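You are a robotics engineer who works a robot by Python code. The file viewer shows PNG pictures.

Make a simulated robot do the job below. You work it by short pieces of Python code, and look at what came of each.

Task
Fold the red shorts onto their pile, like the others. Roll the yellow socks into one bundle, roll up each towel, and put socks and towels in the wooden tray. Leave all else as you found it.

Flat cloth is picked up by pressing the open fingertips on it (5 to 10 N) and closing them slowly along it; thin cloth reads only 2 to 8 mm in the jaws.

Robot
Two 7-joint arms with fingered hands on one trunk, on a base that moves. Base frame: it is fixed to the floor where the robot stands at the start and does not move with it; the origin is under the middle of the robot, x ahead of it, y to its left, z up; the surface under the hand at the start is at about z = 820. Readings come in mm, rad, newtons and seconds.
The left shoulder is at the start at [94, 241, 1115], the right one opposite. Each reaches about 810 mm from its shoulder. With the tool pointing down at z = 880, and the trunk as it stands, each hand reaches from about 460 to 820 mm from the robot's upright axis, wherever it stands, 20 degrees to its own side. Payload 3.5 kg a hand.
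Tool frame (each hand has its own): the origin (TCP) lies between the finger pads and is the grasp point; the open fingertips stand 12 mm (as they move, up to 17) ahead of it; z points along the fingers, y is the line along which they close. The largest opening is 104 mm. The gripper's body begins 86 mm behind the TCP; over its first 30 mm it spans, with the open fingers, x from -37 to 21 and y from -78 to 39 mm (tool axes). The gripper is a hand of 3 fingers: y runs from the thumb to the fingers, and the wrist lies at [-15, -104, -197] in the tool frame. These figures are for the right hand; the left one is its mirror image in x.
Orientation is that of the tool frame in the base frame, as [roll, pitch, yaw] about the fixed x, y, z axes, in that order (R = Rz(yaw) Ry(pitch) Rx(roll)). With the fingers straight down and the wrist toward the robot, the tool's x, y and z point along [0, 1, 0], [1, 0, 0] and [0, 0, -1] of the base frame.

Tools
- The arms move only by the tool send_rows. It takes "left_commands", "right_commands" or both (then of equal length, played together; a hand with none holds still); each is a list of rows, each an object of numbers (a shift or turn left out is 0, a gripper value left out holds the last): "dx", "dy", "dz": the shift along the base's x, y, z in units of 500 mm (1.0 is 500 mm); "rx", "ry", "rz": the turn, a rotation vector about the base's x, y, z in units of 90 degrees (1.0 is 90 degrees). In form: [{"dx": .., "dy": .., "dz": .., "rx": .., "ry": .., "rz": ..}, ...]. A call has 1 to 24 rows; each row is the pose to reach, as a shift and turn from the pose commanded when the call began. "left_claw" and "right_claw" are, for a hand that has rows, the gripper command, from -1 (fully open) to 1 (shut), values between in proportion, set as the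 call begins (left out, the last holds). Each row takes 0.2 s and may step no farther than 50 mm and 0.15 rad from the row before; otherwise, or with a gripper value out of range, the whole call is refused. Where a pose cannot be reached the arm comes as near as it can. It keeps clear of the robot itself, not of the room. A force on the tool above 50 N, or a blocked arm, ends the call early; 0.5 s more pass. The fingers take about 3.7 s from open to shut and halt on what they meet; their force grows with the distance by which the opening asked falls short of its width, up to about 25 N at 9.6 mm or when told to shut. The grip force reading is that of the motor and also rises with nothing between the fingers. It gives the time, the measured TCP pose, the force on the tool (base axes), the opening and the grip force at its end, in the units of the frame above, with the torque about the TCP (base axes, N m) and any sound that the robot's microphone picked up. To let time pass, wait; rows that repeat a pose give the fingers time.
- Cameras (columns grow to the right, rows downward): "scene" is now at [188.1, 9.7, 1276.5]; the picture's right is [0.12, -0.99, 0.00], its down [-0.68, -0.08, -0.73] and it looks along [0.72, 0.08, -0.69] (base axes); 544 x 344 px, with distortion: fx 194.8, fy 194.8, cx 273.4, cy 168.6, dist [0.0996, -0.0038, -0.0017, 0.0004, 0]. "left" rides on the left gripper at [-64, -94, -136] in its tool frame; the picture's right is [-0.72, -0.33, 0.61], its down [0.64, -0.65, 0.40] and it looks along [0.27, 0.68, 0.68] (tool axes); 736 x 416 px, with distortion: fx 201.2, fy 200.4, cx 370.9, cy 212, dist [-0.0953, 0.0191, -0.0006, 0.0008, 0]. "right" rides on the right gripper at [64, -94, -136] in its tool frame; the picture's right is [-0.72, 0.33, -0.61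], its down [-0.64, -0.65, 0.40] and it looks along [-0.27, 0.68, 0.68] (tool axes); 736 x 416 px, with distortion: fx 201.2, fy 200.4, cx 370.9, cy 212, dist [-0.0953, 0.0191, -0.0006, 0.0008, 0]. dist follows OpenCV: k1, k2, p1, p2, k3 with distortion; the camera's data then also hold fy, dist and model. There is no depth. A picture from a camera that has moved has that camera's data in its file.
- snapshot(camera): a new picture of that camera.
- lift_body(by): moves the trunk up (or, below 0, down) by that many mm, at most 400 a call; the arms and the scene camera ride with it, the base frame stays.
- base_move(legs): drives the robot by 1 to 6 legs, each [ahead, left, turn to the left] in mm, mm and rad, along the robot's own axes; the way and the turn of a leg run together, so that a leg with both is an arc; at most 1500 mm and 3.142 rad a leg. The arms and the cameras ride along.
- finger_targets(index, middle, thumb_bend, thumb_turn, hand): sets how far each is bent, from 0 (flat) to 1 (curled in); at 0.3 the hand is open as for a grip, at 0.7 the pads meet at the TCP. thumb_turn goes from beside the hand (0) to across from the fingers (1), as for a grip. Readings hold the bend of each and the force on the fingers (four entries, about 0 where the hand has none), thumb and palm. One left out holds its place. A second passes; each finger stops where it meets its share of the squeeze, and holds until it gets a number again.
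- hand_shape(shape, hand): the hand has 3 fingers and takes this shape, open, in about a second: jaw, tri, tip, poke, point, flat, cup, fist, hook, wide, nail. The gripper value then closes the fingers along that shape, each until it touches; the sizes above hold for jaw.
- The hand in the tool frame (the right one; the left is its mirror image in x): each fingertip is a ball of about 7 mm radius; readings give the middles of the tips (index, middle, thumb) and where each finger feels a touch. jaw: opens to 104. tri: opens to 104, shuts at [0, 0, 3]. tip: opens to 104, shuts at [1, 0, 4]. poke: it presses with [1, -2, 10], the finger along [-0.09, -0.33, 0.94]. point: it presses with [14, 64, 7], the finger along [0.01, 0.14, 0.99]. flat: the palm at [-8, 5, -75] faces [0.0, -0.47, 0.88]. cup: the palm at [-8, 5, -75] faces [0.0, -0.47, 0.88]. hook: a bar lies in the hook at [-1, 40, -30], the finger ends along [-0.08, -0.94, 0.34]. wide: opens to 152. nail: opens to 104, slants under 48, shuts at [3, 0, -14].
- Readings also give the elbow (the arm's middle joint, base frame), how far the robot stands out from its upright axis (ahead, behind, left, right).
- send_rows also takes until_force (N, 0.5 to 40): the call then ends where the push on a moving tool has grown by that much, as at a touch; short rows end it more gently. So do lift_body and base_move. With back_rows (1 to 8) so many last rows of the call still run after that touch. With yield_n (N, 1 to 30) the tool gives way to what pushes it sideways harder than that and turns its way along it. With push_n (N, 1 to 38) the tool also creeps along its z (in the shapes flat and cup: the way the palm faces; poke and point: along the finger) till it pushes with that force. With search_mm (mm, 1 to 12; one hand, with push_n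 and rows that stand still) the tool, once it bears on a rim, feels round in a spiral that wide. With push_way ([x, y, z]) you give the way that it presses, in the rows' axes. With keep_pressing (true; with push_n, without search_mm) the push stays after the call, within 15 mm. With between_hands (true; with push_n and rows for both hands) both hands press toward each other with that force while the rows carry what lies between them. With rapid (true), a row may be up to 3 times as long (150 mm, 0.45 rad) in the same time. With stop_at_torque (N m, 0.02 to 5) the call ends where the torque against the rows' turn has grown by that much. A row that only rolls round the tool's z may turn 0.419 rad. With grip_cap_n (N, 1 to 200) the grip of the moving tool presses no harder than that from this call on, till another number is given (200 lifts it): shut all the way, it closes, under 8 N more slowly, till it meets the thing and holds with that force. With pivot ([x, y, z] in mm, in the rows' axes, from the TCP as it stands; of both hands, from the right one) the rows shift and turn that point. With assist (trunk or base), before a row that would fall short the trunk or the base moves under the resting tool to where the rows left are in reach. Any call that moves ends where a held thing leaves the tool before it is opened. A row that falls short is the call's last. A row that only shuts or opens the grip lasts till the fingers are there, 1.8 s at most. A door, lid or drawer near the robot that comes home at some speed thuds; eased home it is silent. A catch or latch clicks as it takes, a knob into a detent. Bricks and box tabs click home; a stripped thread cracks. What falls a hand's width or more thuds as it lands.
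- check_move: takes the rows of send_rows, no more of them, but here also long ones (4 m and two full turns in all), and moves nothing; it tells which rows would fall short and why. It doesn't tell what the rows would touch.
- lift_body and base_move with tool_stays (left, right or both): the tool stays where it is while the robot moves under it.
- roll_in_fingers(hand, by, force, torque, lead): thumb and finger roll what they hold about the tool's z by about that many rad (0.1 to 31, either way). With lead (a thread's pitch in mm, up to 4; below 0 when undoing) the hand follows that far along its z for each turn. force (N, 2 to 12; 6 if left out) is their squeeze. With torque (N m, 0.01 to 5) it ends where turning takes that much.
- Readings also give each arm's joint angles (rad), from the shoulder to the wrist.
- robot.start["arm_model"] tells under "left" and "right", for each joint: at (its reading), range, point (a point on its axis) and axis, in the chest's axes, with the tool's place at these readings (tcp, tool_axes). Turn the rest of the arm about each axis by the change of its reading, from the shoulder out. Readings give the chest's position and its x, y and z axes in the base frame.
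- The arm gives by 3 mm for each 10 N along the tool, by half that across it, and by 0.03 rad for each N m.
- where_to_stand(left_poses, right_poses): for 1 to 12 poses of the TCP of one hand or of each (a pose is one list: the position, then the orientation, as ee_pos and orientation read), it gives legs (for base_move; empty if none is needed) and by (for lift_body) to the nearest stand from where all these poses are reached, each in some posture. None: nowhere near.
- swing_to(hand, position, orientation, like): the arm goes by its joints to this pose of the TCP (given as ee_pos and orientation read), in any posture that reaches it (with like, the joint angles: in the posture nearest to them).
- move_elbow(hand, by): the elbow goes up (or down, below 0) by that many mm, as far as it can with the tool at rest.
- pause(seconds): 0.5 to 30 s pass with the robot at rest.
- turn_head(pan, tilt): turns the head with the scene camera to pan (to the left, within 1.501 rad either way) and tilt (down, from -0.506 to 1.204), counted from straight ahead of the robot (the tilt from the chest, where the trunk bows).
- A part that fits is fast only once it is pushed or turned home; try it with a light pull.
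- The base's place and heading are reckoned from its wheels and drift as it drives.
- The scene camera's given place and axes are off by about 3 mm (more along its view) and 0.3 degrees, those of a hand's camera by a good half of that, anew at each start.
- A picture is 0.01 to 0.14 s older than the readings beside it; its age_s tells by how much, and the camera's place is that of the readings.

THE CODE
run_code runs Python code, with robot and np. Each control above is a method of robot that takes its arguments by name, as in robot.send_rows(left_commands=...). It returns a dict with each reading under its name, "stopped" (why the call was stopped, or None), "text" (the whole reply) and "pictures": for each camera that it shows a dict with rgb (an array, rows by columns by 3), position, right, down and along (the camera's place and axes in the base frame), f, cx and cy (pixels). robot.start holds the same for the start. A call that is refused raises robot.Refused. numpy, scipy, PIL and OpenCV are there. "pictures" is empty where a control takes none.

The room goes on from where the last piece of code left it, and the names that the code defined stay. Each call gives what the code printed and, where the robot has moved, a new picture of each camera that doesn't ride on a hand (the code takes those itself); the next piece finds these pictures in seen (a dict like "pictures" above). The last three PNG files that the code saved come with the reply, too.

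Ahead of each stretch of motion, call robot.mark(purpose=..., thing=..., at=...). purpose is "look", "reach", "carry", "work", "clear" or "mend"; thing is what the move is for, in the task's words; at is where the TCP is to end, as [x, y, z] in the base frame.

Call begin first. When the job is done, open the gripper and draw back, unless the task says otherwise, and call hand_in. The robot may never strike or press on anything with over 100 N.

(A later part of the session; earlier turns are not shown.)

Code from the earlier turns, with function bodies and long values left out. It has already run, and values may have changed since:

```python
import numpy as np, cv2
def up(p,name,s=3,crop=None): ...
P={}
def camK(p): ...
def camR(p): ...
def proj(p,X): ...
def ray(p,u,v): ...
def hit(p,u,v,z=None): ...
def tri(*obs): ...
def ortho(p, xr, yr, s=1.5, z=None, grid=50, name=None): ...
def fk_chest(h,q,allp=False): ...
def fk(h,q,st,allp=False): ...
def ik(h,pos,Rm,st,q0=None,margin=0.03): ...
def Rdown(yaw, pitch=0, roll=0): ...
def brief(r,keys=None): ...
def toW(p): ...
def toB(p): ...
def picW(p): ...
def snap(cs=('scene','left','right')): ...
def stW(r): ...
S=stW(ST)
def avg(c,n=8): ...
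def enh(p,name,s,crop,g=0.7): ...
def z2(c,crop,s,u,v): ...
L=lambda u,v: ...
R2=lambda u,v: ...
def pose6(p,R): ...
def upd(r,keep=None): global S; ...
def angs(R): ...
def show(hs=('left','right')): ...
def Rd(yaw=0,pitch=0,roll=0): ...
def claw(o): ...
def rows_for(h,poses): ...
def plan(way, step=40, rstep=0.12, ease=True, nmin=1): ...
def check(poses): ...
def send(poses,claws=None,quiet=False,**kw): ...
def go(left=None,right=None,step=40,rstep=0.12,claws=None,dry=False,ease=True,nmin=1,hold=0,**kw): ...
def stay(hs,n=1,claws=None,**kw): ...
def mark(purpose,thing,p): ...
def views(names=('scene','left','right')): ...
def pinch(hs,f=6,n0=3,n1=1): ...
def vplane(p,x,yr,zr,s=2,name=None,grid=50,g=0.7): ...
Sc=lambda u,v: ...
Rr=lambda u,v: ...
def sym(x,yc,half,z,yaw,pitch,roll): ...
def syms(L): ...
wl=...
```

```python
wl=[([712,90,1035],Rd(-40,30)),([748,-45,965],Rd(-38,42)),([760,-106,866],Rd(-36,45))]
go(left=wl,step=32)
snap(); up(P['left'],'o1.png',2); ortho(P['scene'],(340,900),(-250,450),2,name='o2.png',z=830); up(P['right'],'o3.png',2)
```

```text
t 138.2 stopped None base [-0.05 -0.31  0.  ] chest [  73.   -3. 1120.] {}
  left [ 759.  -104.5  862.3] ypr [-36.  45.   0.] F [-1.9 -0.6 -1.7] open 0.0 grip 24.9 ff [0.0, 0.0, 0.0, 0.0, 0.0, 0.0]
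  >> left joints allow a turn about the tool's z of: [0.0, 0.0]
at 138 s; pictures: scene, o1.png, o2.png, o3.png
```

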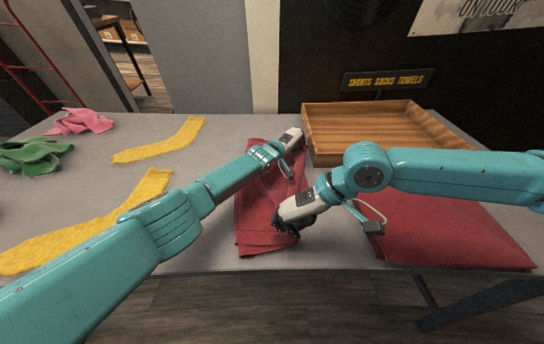

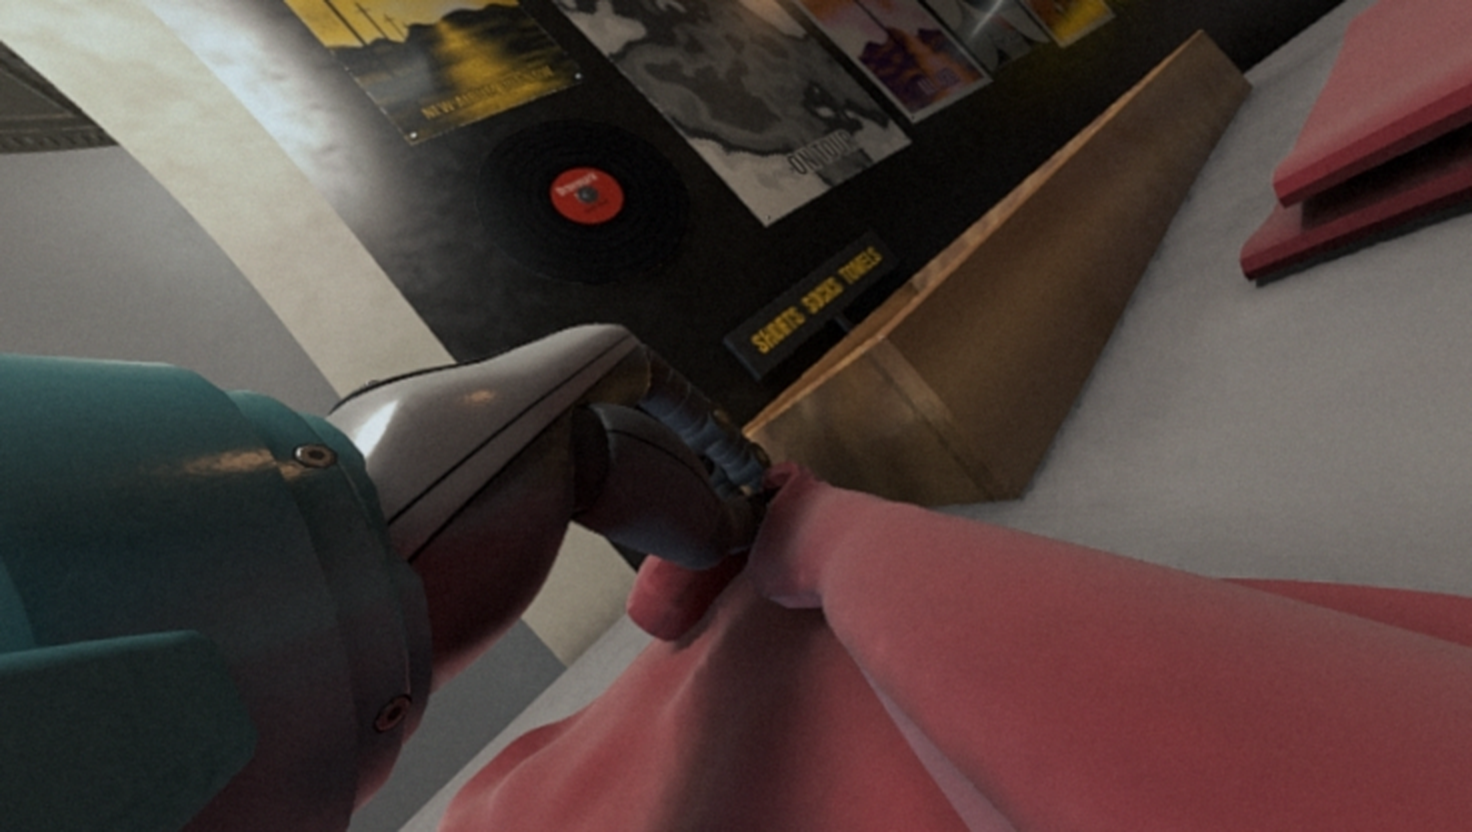

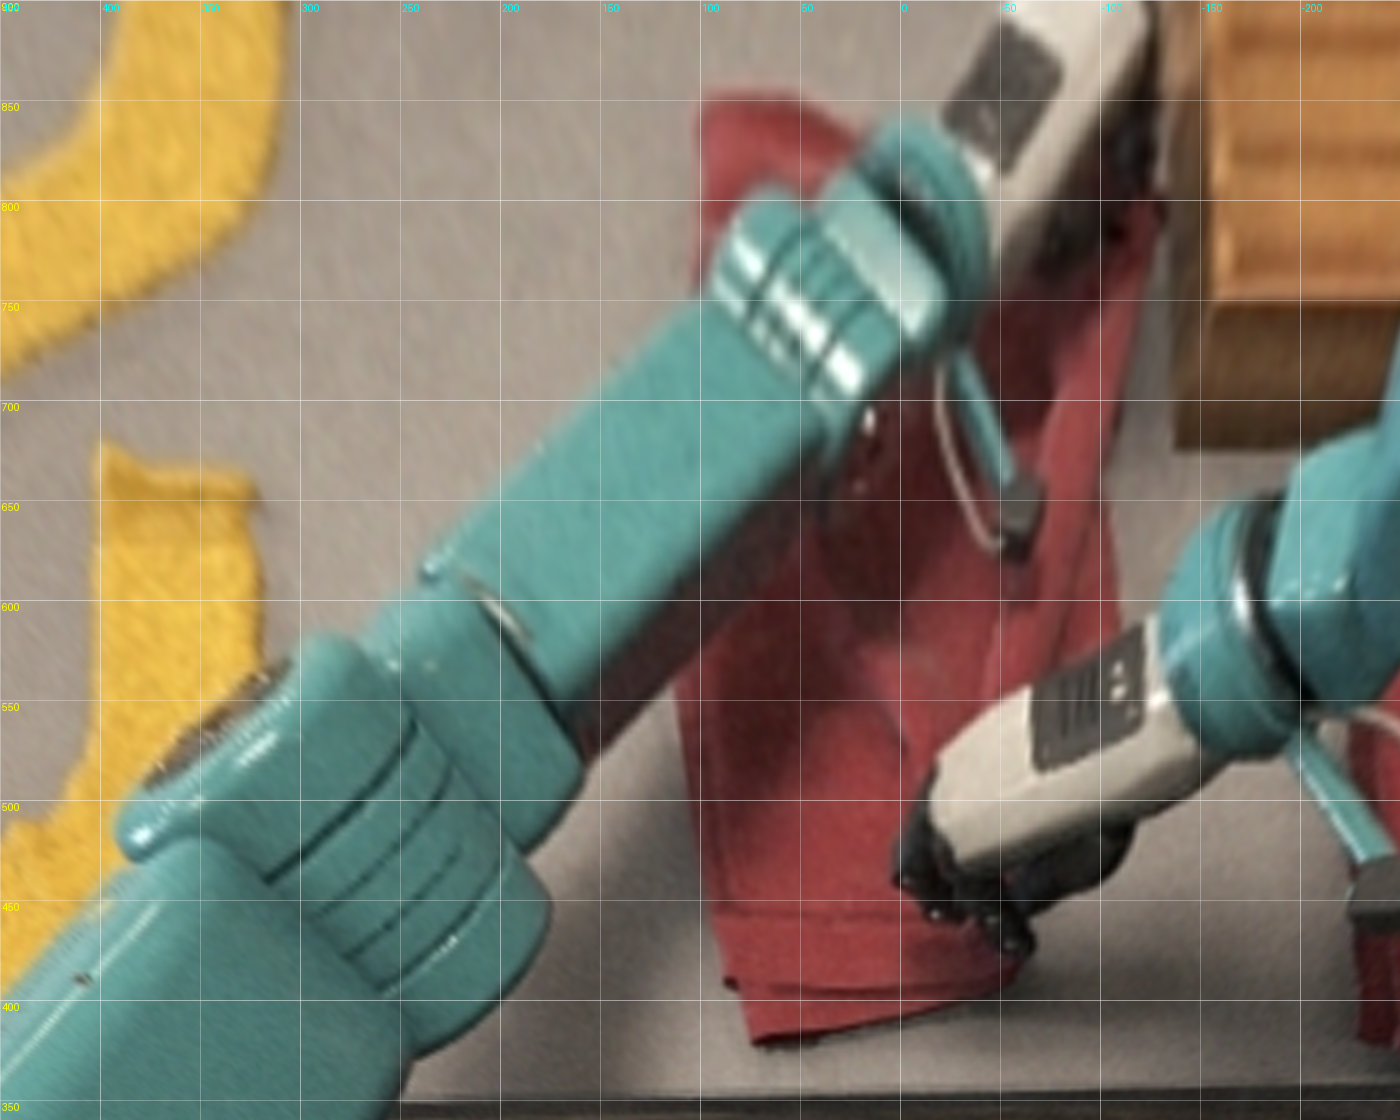

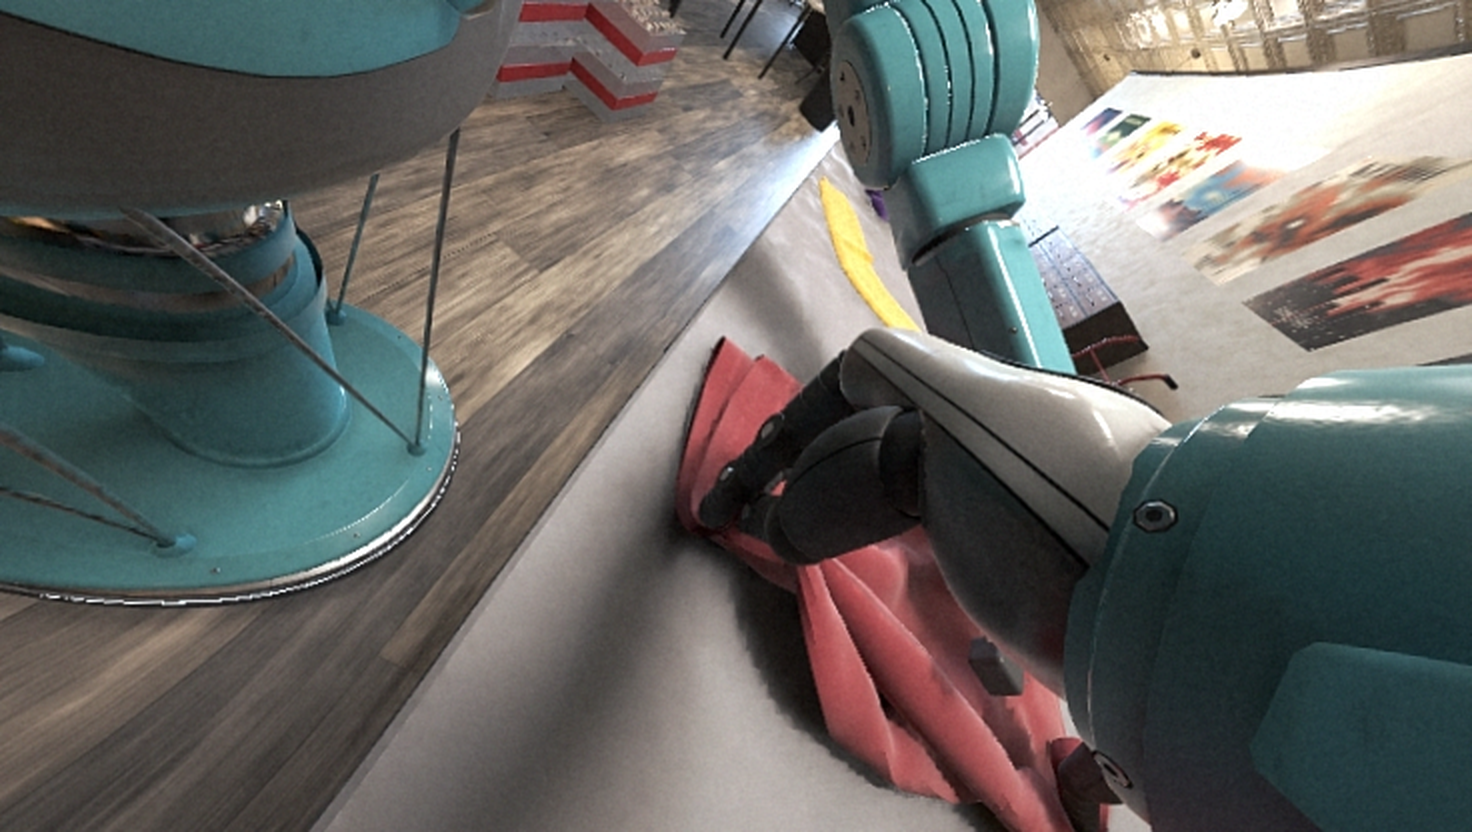

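```python
mark('clear','the red shorts',[735,-85,920])
stay(['left'],2,claws={'left':34},quiet=True)
mark('reach','the red shorts',[424,75,836])
go(left=[([742,-92,915],Rd(-36,45)),([600,60,970],Rd(-50,22)),([440,115,915],Rd(-75,3))],claws={'left':68},step=42)
snap(); up(P['left'],'o1.png',2); ortho(P['scene'],(340,900),(-250,250),2,name='o2.png',z=830); ortho(P['left'],(340,520),(-80,180),4,name='o3.png',z=830,grid=20)
```

```text
t 142.6 stopped None base [ 0.05 -0.3   0.  ] chest [  73.   -4. 1120.] {}
  left [439.1 116.6 911.1] ypr [-75.   3.  -0.] F [ 1.2 -0.5  0.5] open 66.7 grip 0.0 ff [0.0, 0.1, 0.0, 0.0, 0.0, 0.0]
  >> left joints allow a turn about the tool's z of: [3.142, -2.618]
at 143 s; pictures: scene, o1.png, o2.png, o3.png
```

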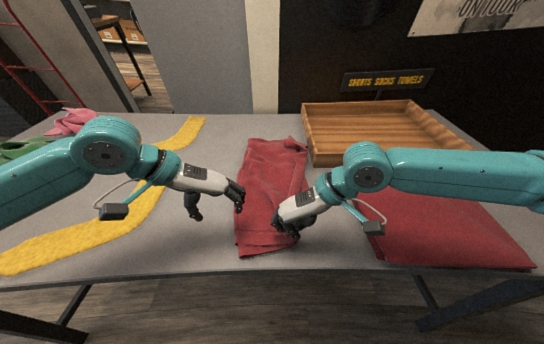

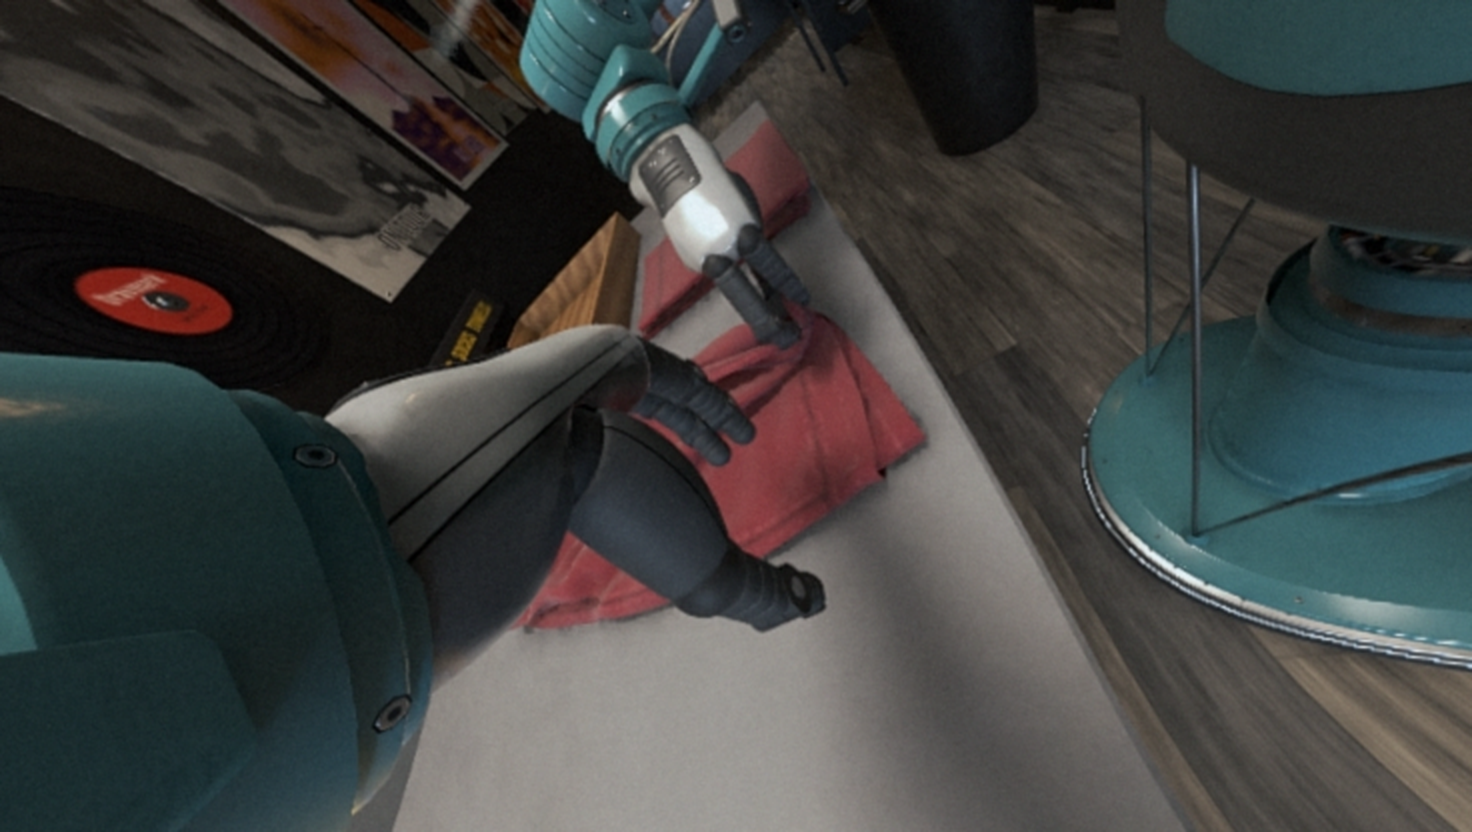

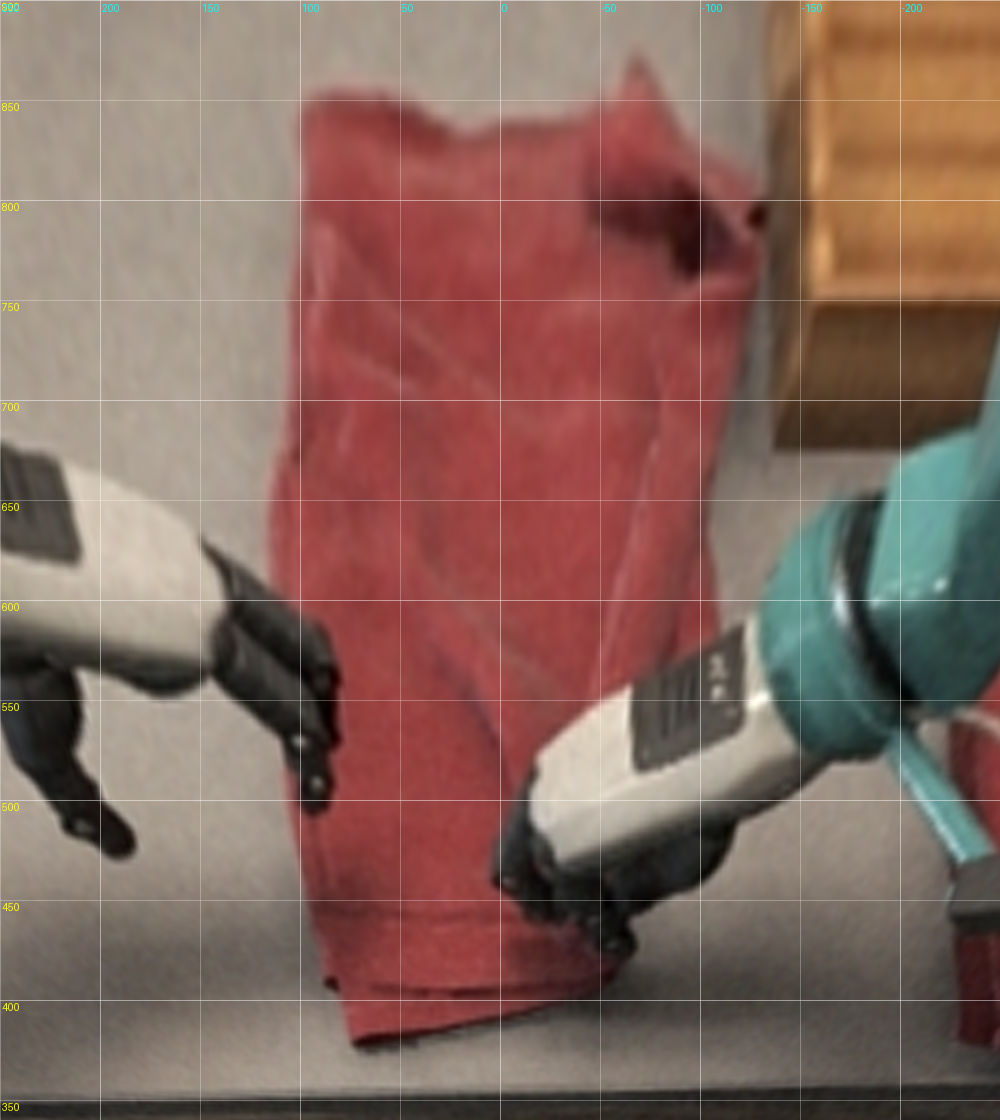

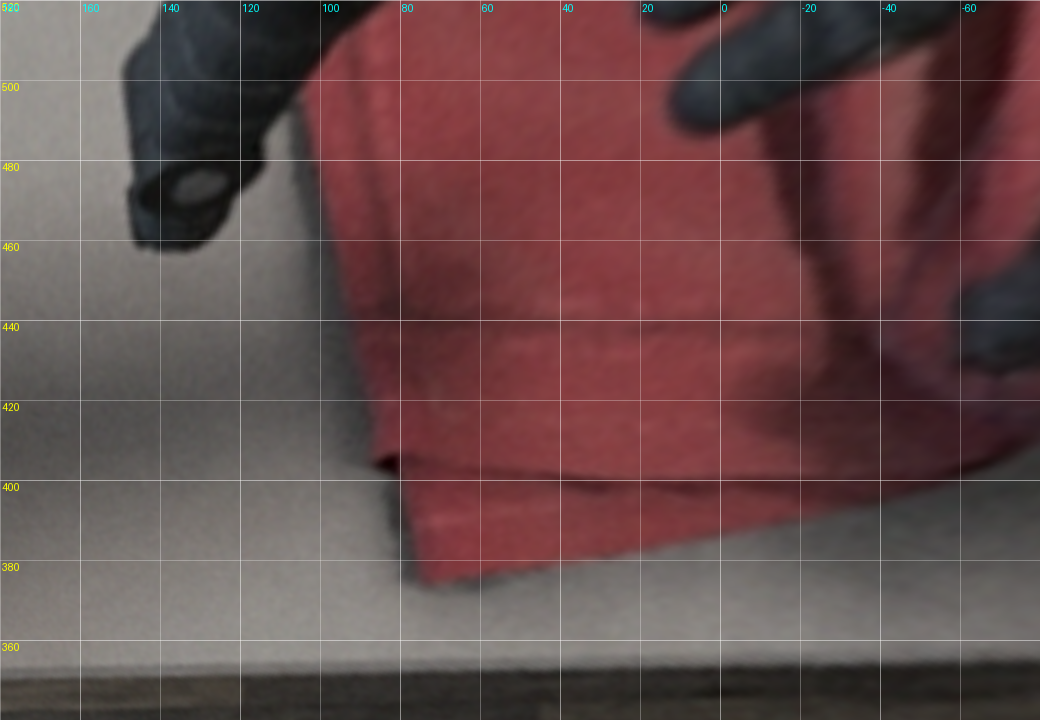

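```python
go(left=[([428,78,875],Rd(-78,0)),([427,68,848],Rd(-78,0))],right=[([412,-54,858],Rd(82,12)),([412,-55,855],Rd(78,22))],claws={'left':58},step=25,quiet=True)
go(left=[([427,68,826],None)],step=5,ease=False,until_force=5,quiet=True)
pinch(['left'],f=8); print(S['left_fingertips'])
snap(); up(P['left'],'o1.png',2)
mark('work','the red shorts',[560,80,1330])
go(left=[([428,70,865],None),([450,75,960],Rd(-72,15,-10))],right=[([416,-55,870],None),([445,-52,960],Rd(72,20,10))],step=22)
print(S['left_fingertips'],S['right_fingertips'])
snap(); up(P['left'],'o2.png',2);up(P['right'],'o3.png',2)
```

```text
t 149.4 stopped None base [ 0.05 -0.3   0.  ] chest [  73.   -4. 1120.] {}
  left [426.9  67.6 836.1] ypr [-78.   0.   0.] F [ 2.9 -1.9  7.3] open 4.0 grip 25.7 ff [0.0, 0.0, 0.0, 0.1, 0.0, 0.0]
  >> left joints allow a turn about the tool's z of: [3.142, -2.618]
[[-6.1, 14.0, 3.9], [10.6, 12.2, 3.2], [0.6, -4.8, 3.0]]
t 151.6 stopped None base [-0.05 -0.31  0.  ] chest [  73.   -4. 1121.] {}
  left [449.3  76.8 956.3] ypr [-72.  15. -10.] F [ 1.2 -1.2 -0.8] open 3.1 grip 24.9 ff [0.0, 0.0, 0.1, 0.1, 0.0, 0.0]
  right [445.2 -52.  961.1] ypr [72. 20. 10.] F [-0.   0.7 -0.5] open 2.2 grip 25.1 ff [0.0, 0.0, 0.0, 0.0, 0.0, 0.0]
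  >> left joints allow a turn about the tool's z of: [2.967, -3.665]
  >> right joints allow a turn about the tool's z of: [2.793, -2.967]
[[-7.8, 13.7, 4.4], [10.6, 12.2, 3.2], [0.6, -4.8, 3.0]] [[5.2, -8.1, 0.5], [-11.3, 17.7, 2.8], [-11.9, 1.9, -2.1]]
at 152 s; pictures: scene, o1.png, o2.png, o3.png
```

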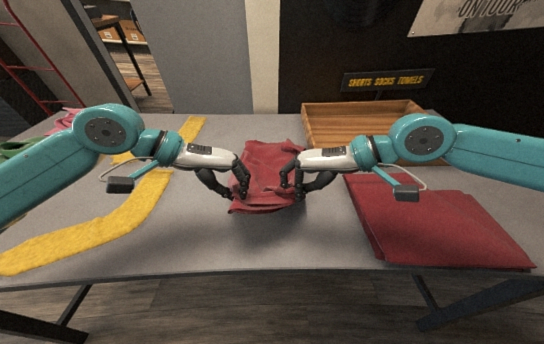

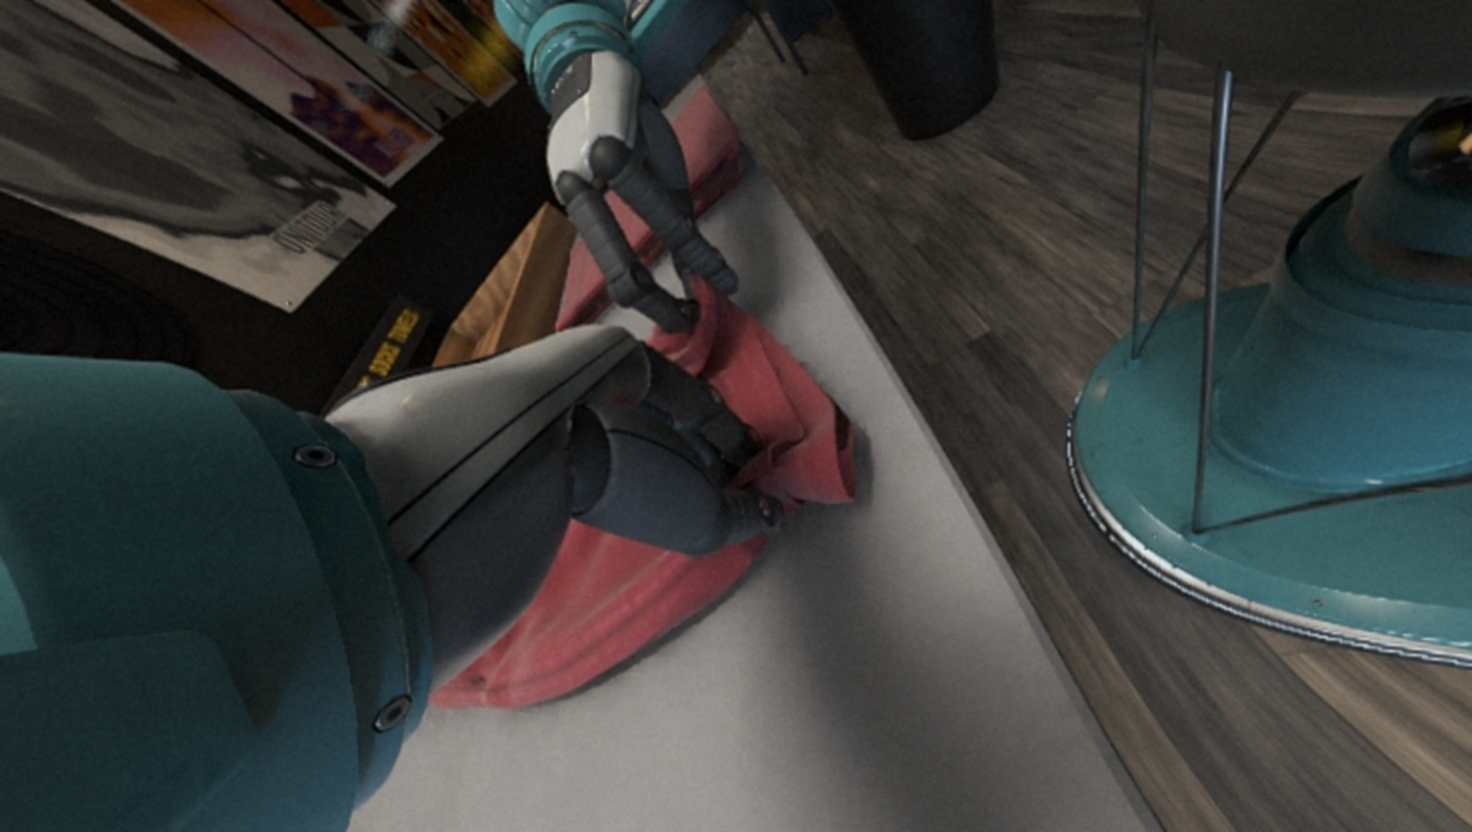

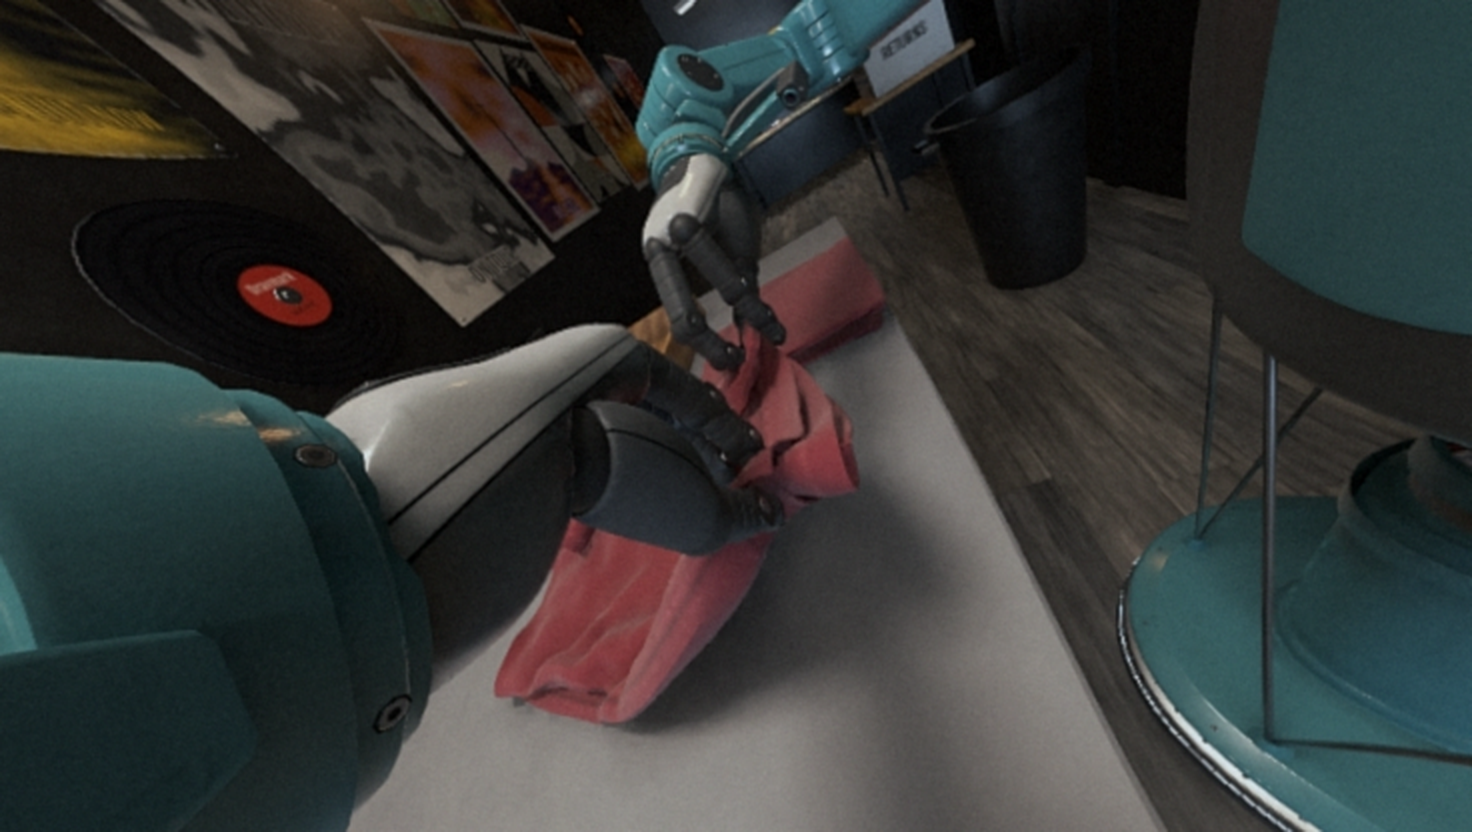

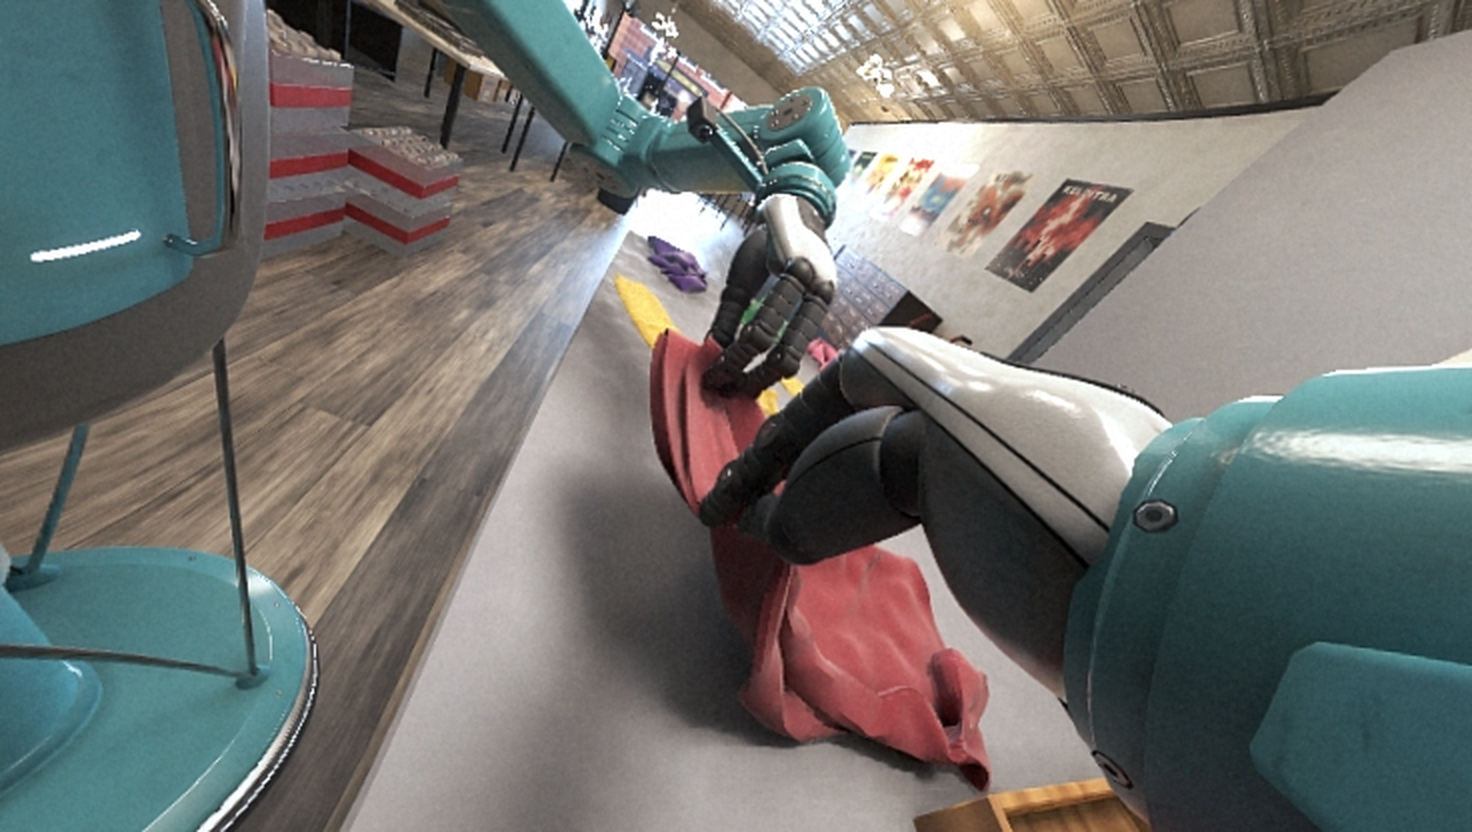

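```python
mark('carry','the red shorts',[570,80,1315])
go(**syms([(520,10,67,1130,42,20,38),(570,8,70,1310,15,25,65)]),step=30,hold=2)
print(S['left_fingertips'],S['right_fingertips'])
views()
vplane(P['scene'],570,(-250,250),(780,1330),2,'o1.png',g=0.55)
```

```text
t 155.0 stopped None base [ 0.05 -0.3   0.  ] chest [  73.   -4. 1119.] {}
  left [ 569.7   79.6 1307. ] ypr [-16.  25. -65.] F [ 0.8 -2.8 -2.3] open 2.9 grip 24.9 ff [0.0, 0.0, 0.0, 0.0, 0.1, 0.0]
  right [ 571.   -61.4 1310.5] ypr [15. 25. 65.] F [ 2.5  0.2 -1.3] open 2.4 grip 25.4 ff [0.0, 0.0, 0.0, 0.0, 0.1, 0.1]
  >> left joints allow a turn about the tool's z of: [1.396, -1.745]
  >> right joints allow a turn about the tool's z of: [1.745, -1.396]
[[-7.8, 13.7, 4.4], [11.6, 13.3, 5.0], [0.6, -3.9, 3.3]] [[4.5, -8.7, -1.5], [-11.3, 17.7, 2.8], [-10.4, 2.7, -2.9]]
at 155 s; pictures: scene, o2.png, o3.png, o1.png
```

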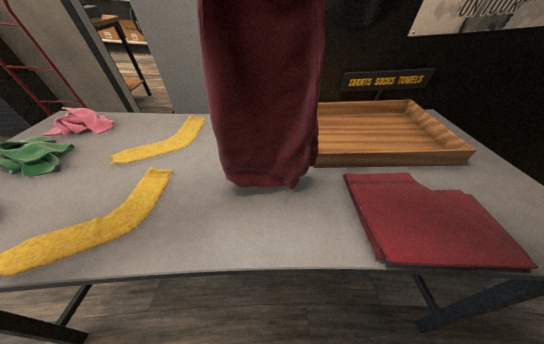

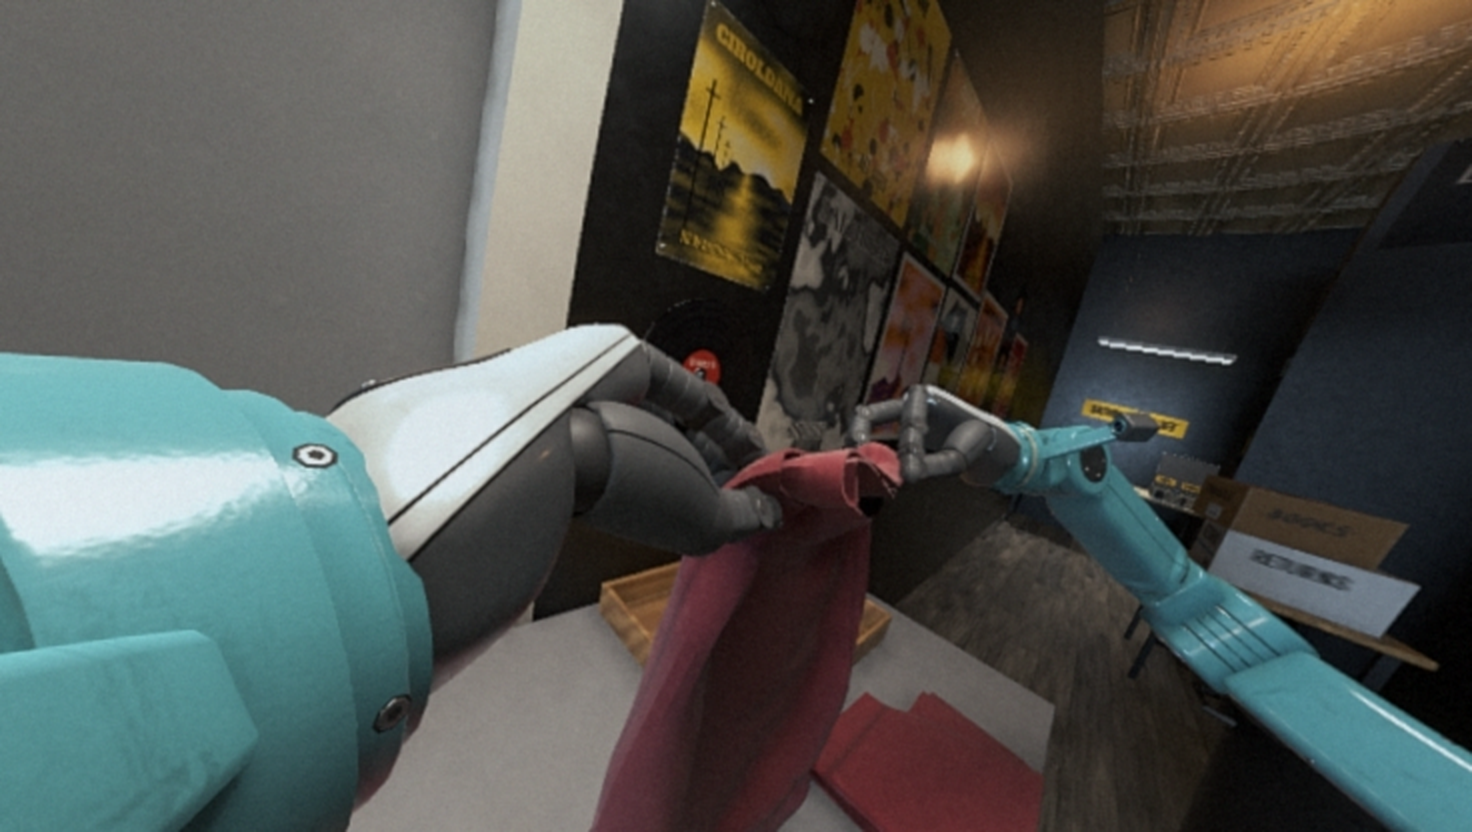

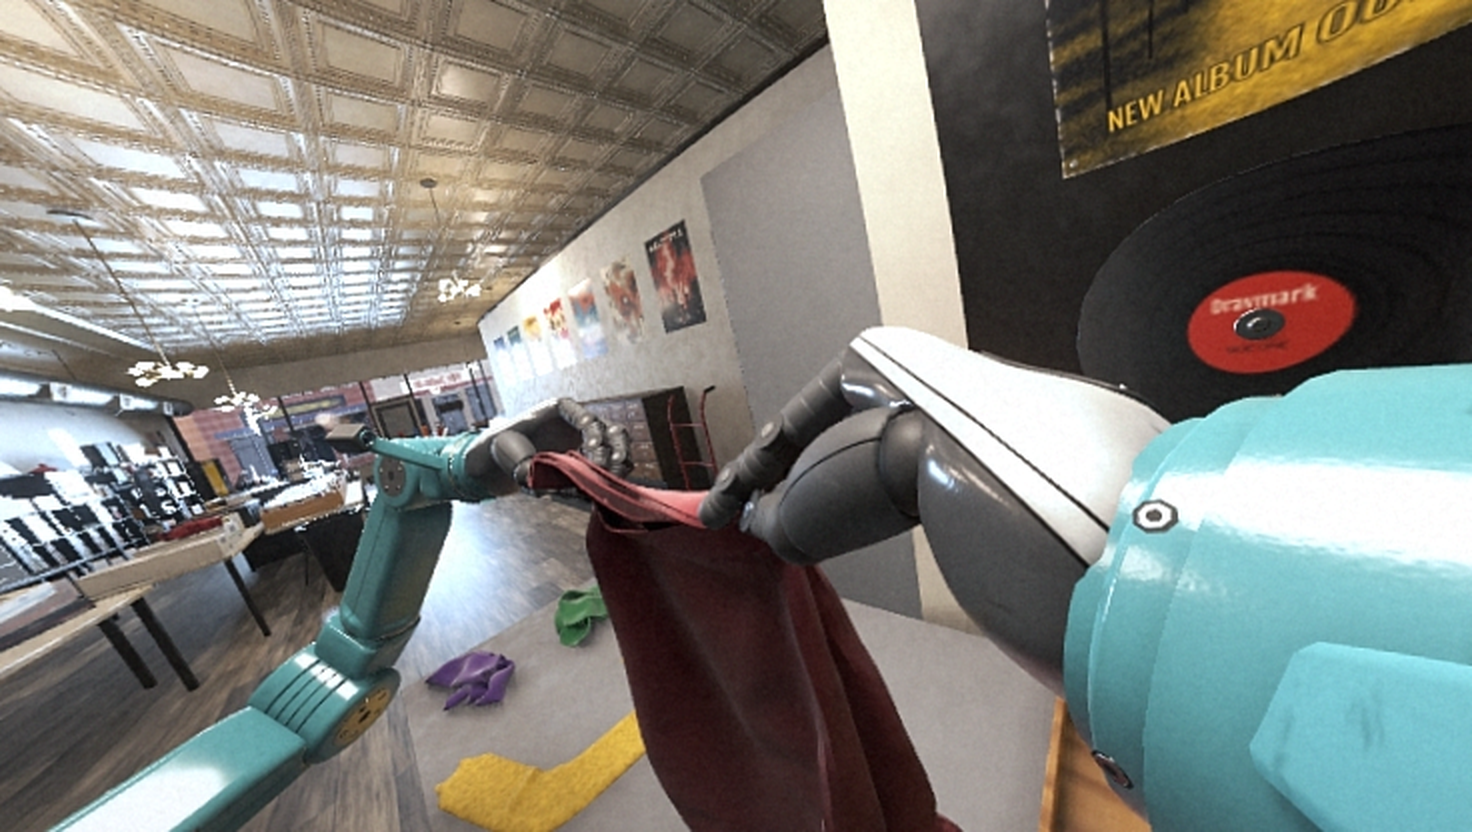

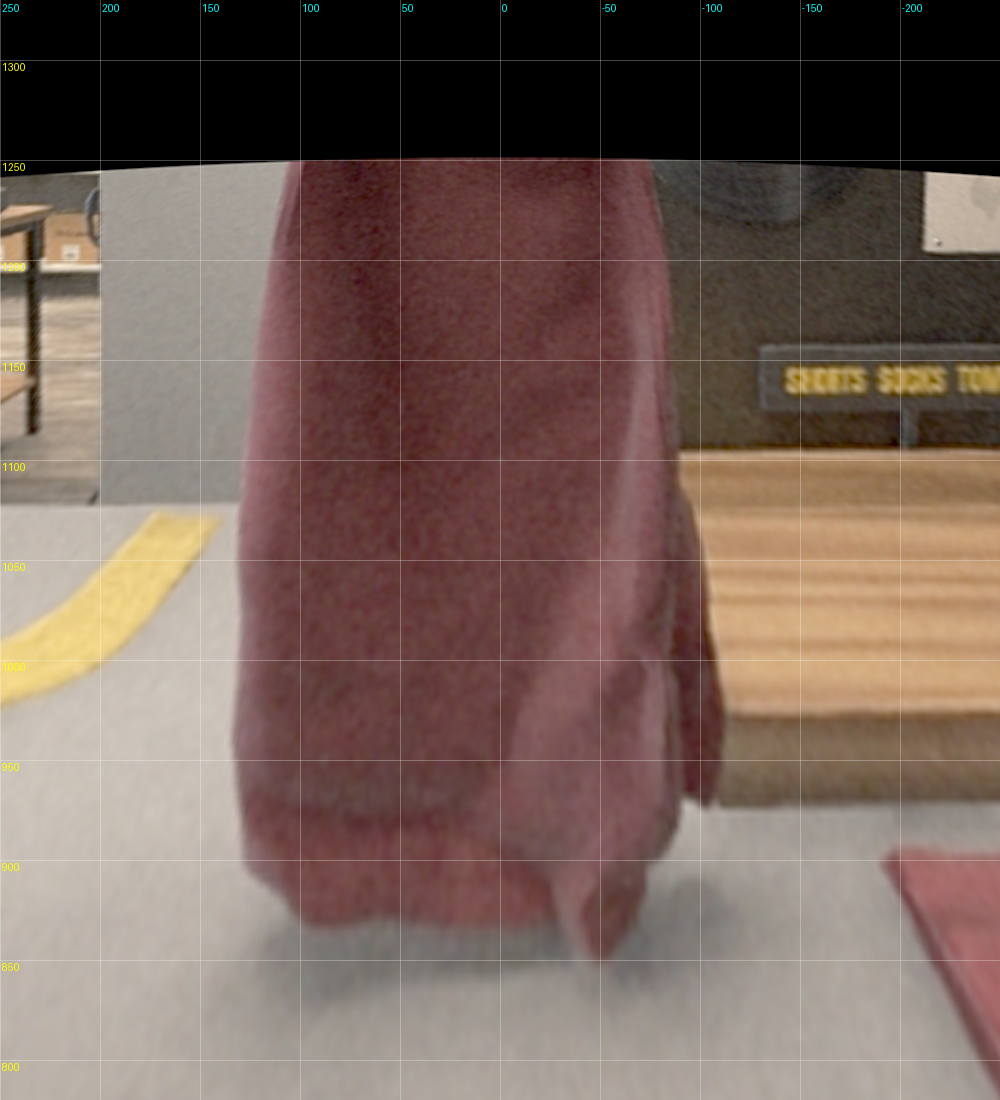

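```python
mark('carry','the red shorts',[590,-250,1335])
go(left=[([600,80,1335],None)],right=[([600,-61,1343],None)],step=20,quiet=True)
upd(robot.base_move(legs=[[-45,-330,0]])); show()
snap()
ortho(P['scene'],(330,760),(-620,-100),2.2,name='o1.png',z=852,grid=50)
vplane(P['scene'],555,(-580,-80),(780,1330),2,'o2.png',g=0.55)
```

```text
t 159.3 stopped None base [-4.3370e+01 -3.3911e+02 -1.0000e-02] chest [  30. -339. 1119.] {}
  left [ 556.3 -257.4 1331.5] ypr [-16.  25. -65.] F [-0.2 -3.6 -1.7] open 2.9 grip 24.9 ff [0.1, 0.0, 0.0, 0.0, 0.1, 0.1]
  right [ 556.8 -398.8 1343. ] ypr [15. 25. 65.] F [ 2.5  0.  -1.4] open 2.4 grip 24.8 ff [0.0, 0.0, 0.1, 0.0, 0.0, 0.0]
at 160 s; pictures: scene, o1.png, o2.png
```

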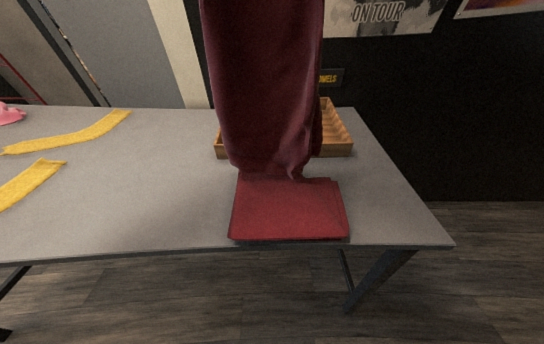

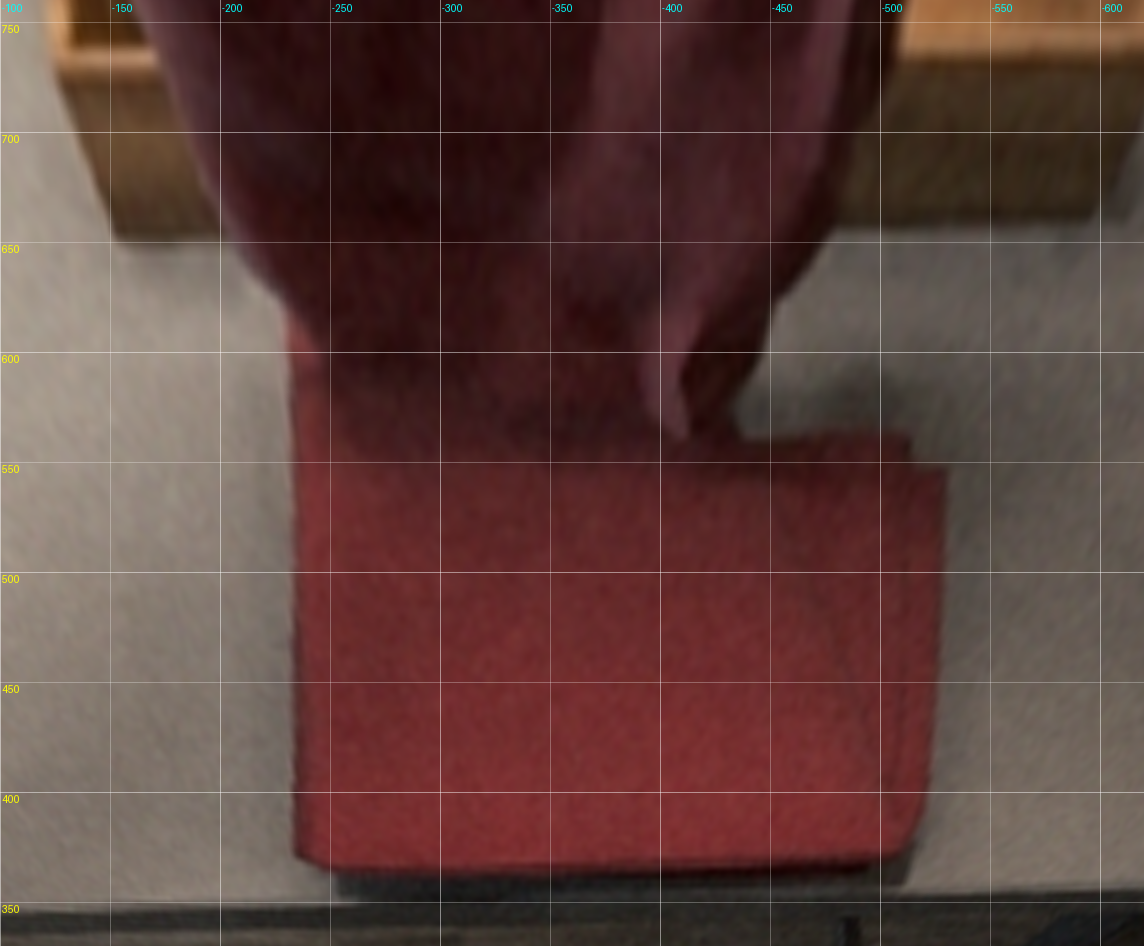

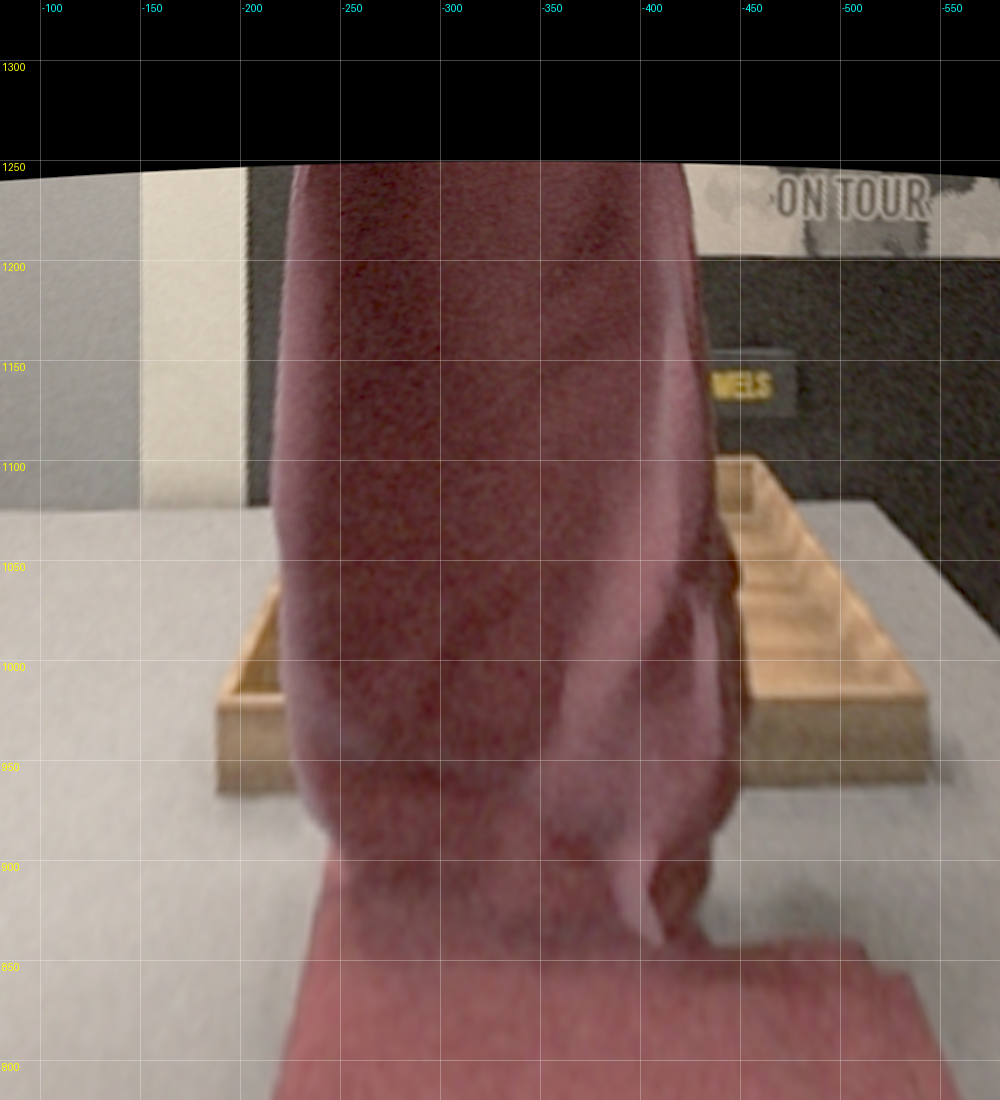

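```python
def two(L,dz=8):
    d=syms(L); d['right']=[(np.array(p)+[0,0,dz*(i<len(L))],R) for i,(p,R) in enumerate(d['right'])]; return d
ph1=[(592,-368,70,1322,15,25,65),(562,-370,70,1275,15,22,65),(470,-360,70,1192,15,12,65),(372,-350,70,1112,15,0,65)]
ph2=[(440,-343,70,1075,13,-15,65),(540,-332,70,980,11,-35,65),(598,-324,70,898,10,-45,65)]
_=go(**two(ph1+ph2),dry=True,step=30)
```

```text
24 rows: every row is in reach
left fingertips at the last pose, as now bent (base frame): [[1559.0, -316.0, 892.0], [1548.0, -326.0, 880.0], [1549.0, -332.0, 899.0]]
right fingertips at the last pose, as now bent (base frame): [[1685.0, -353.0, 916.0], [1688.0, -346.0, 885.0], [1693.0, -354.0, 898.0]]
at 163 s; pictures: scene
```

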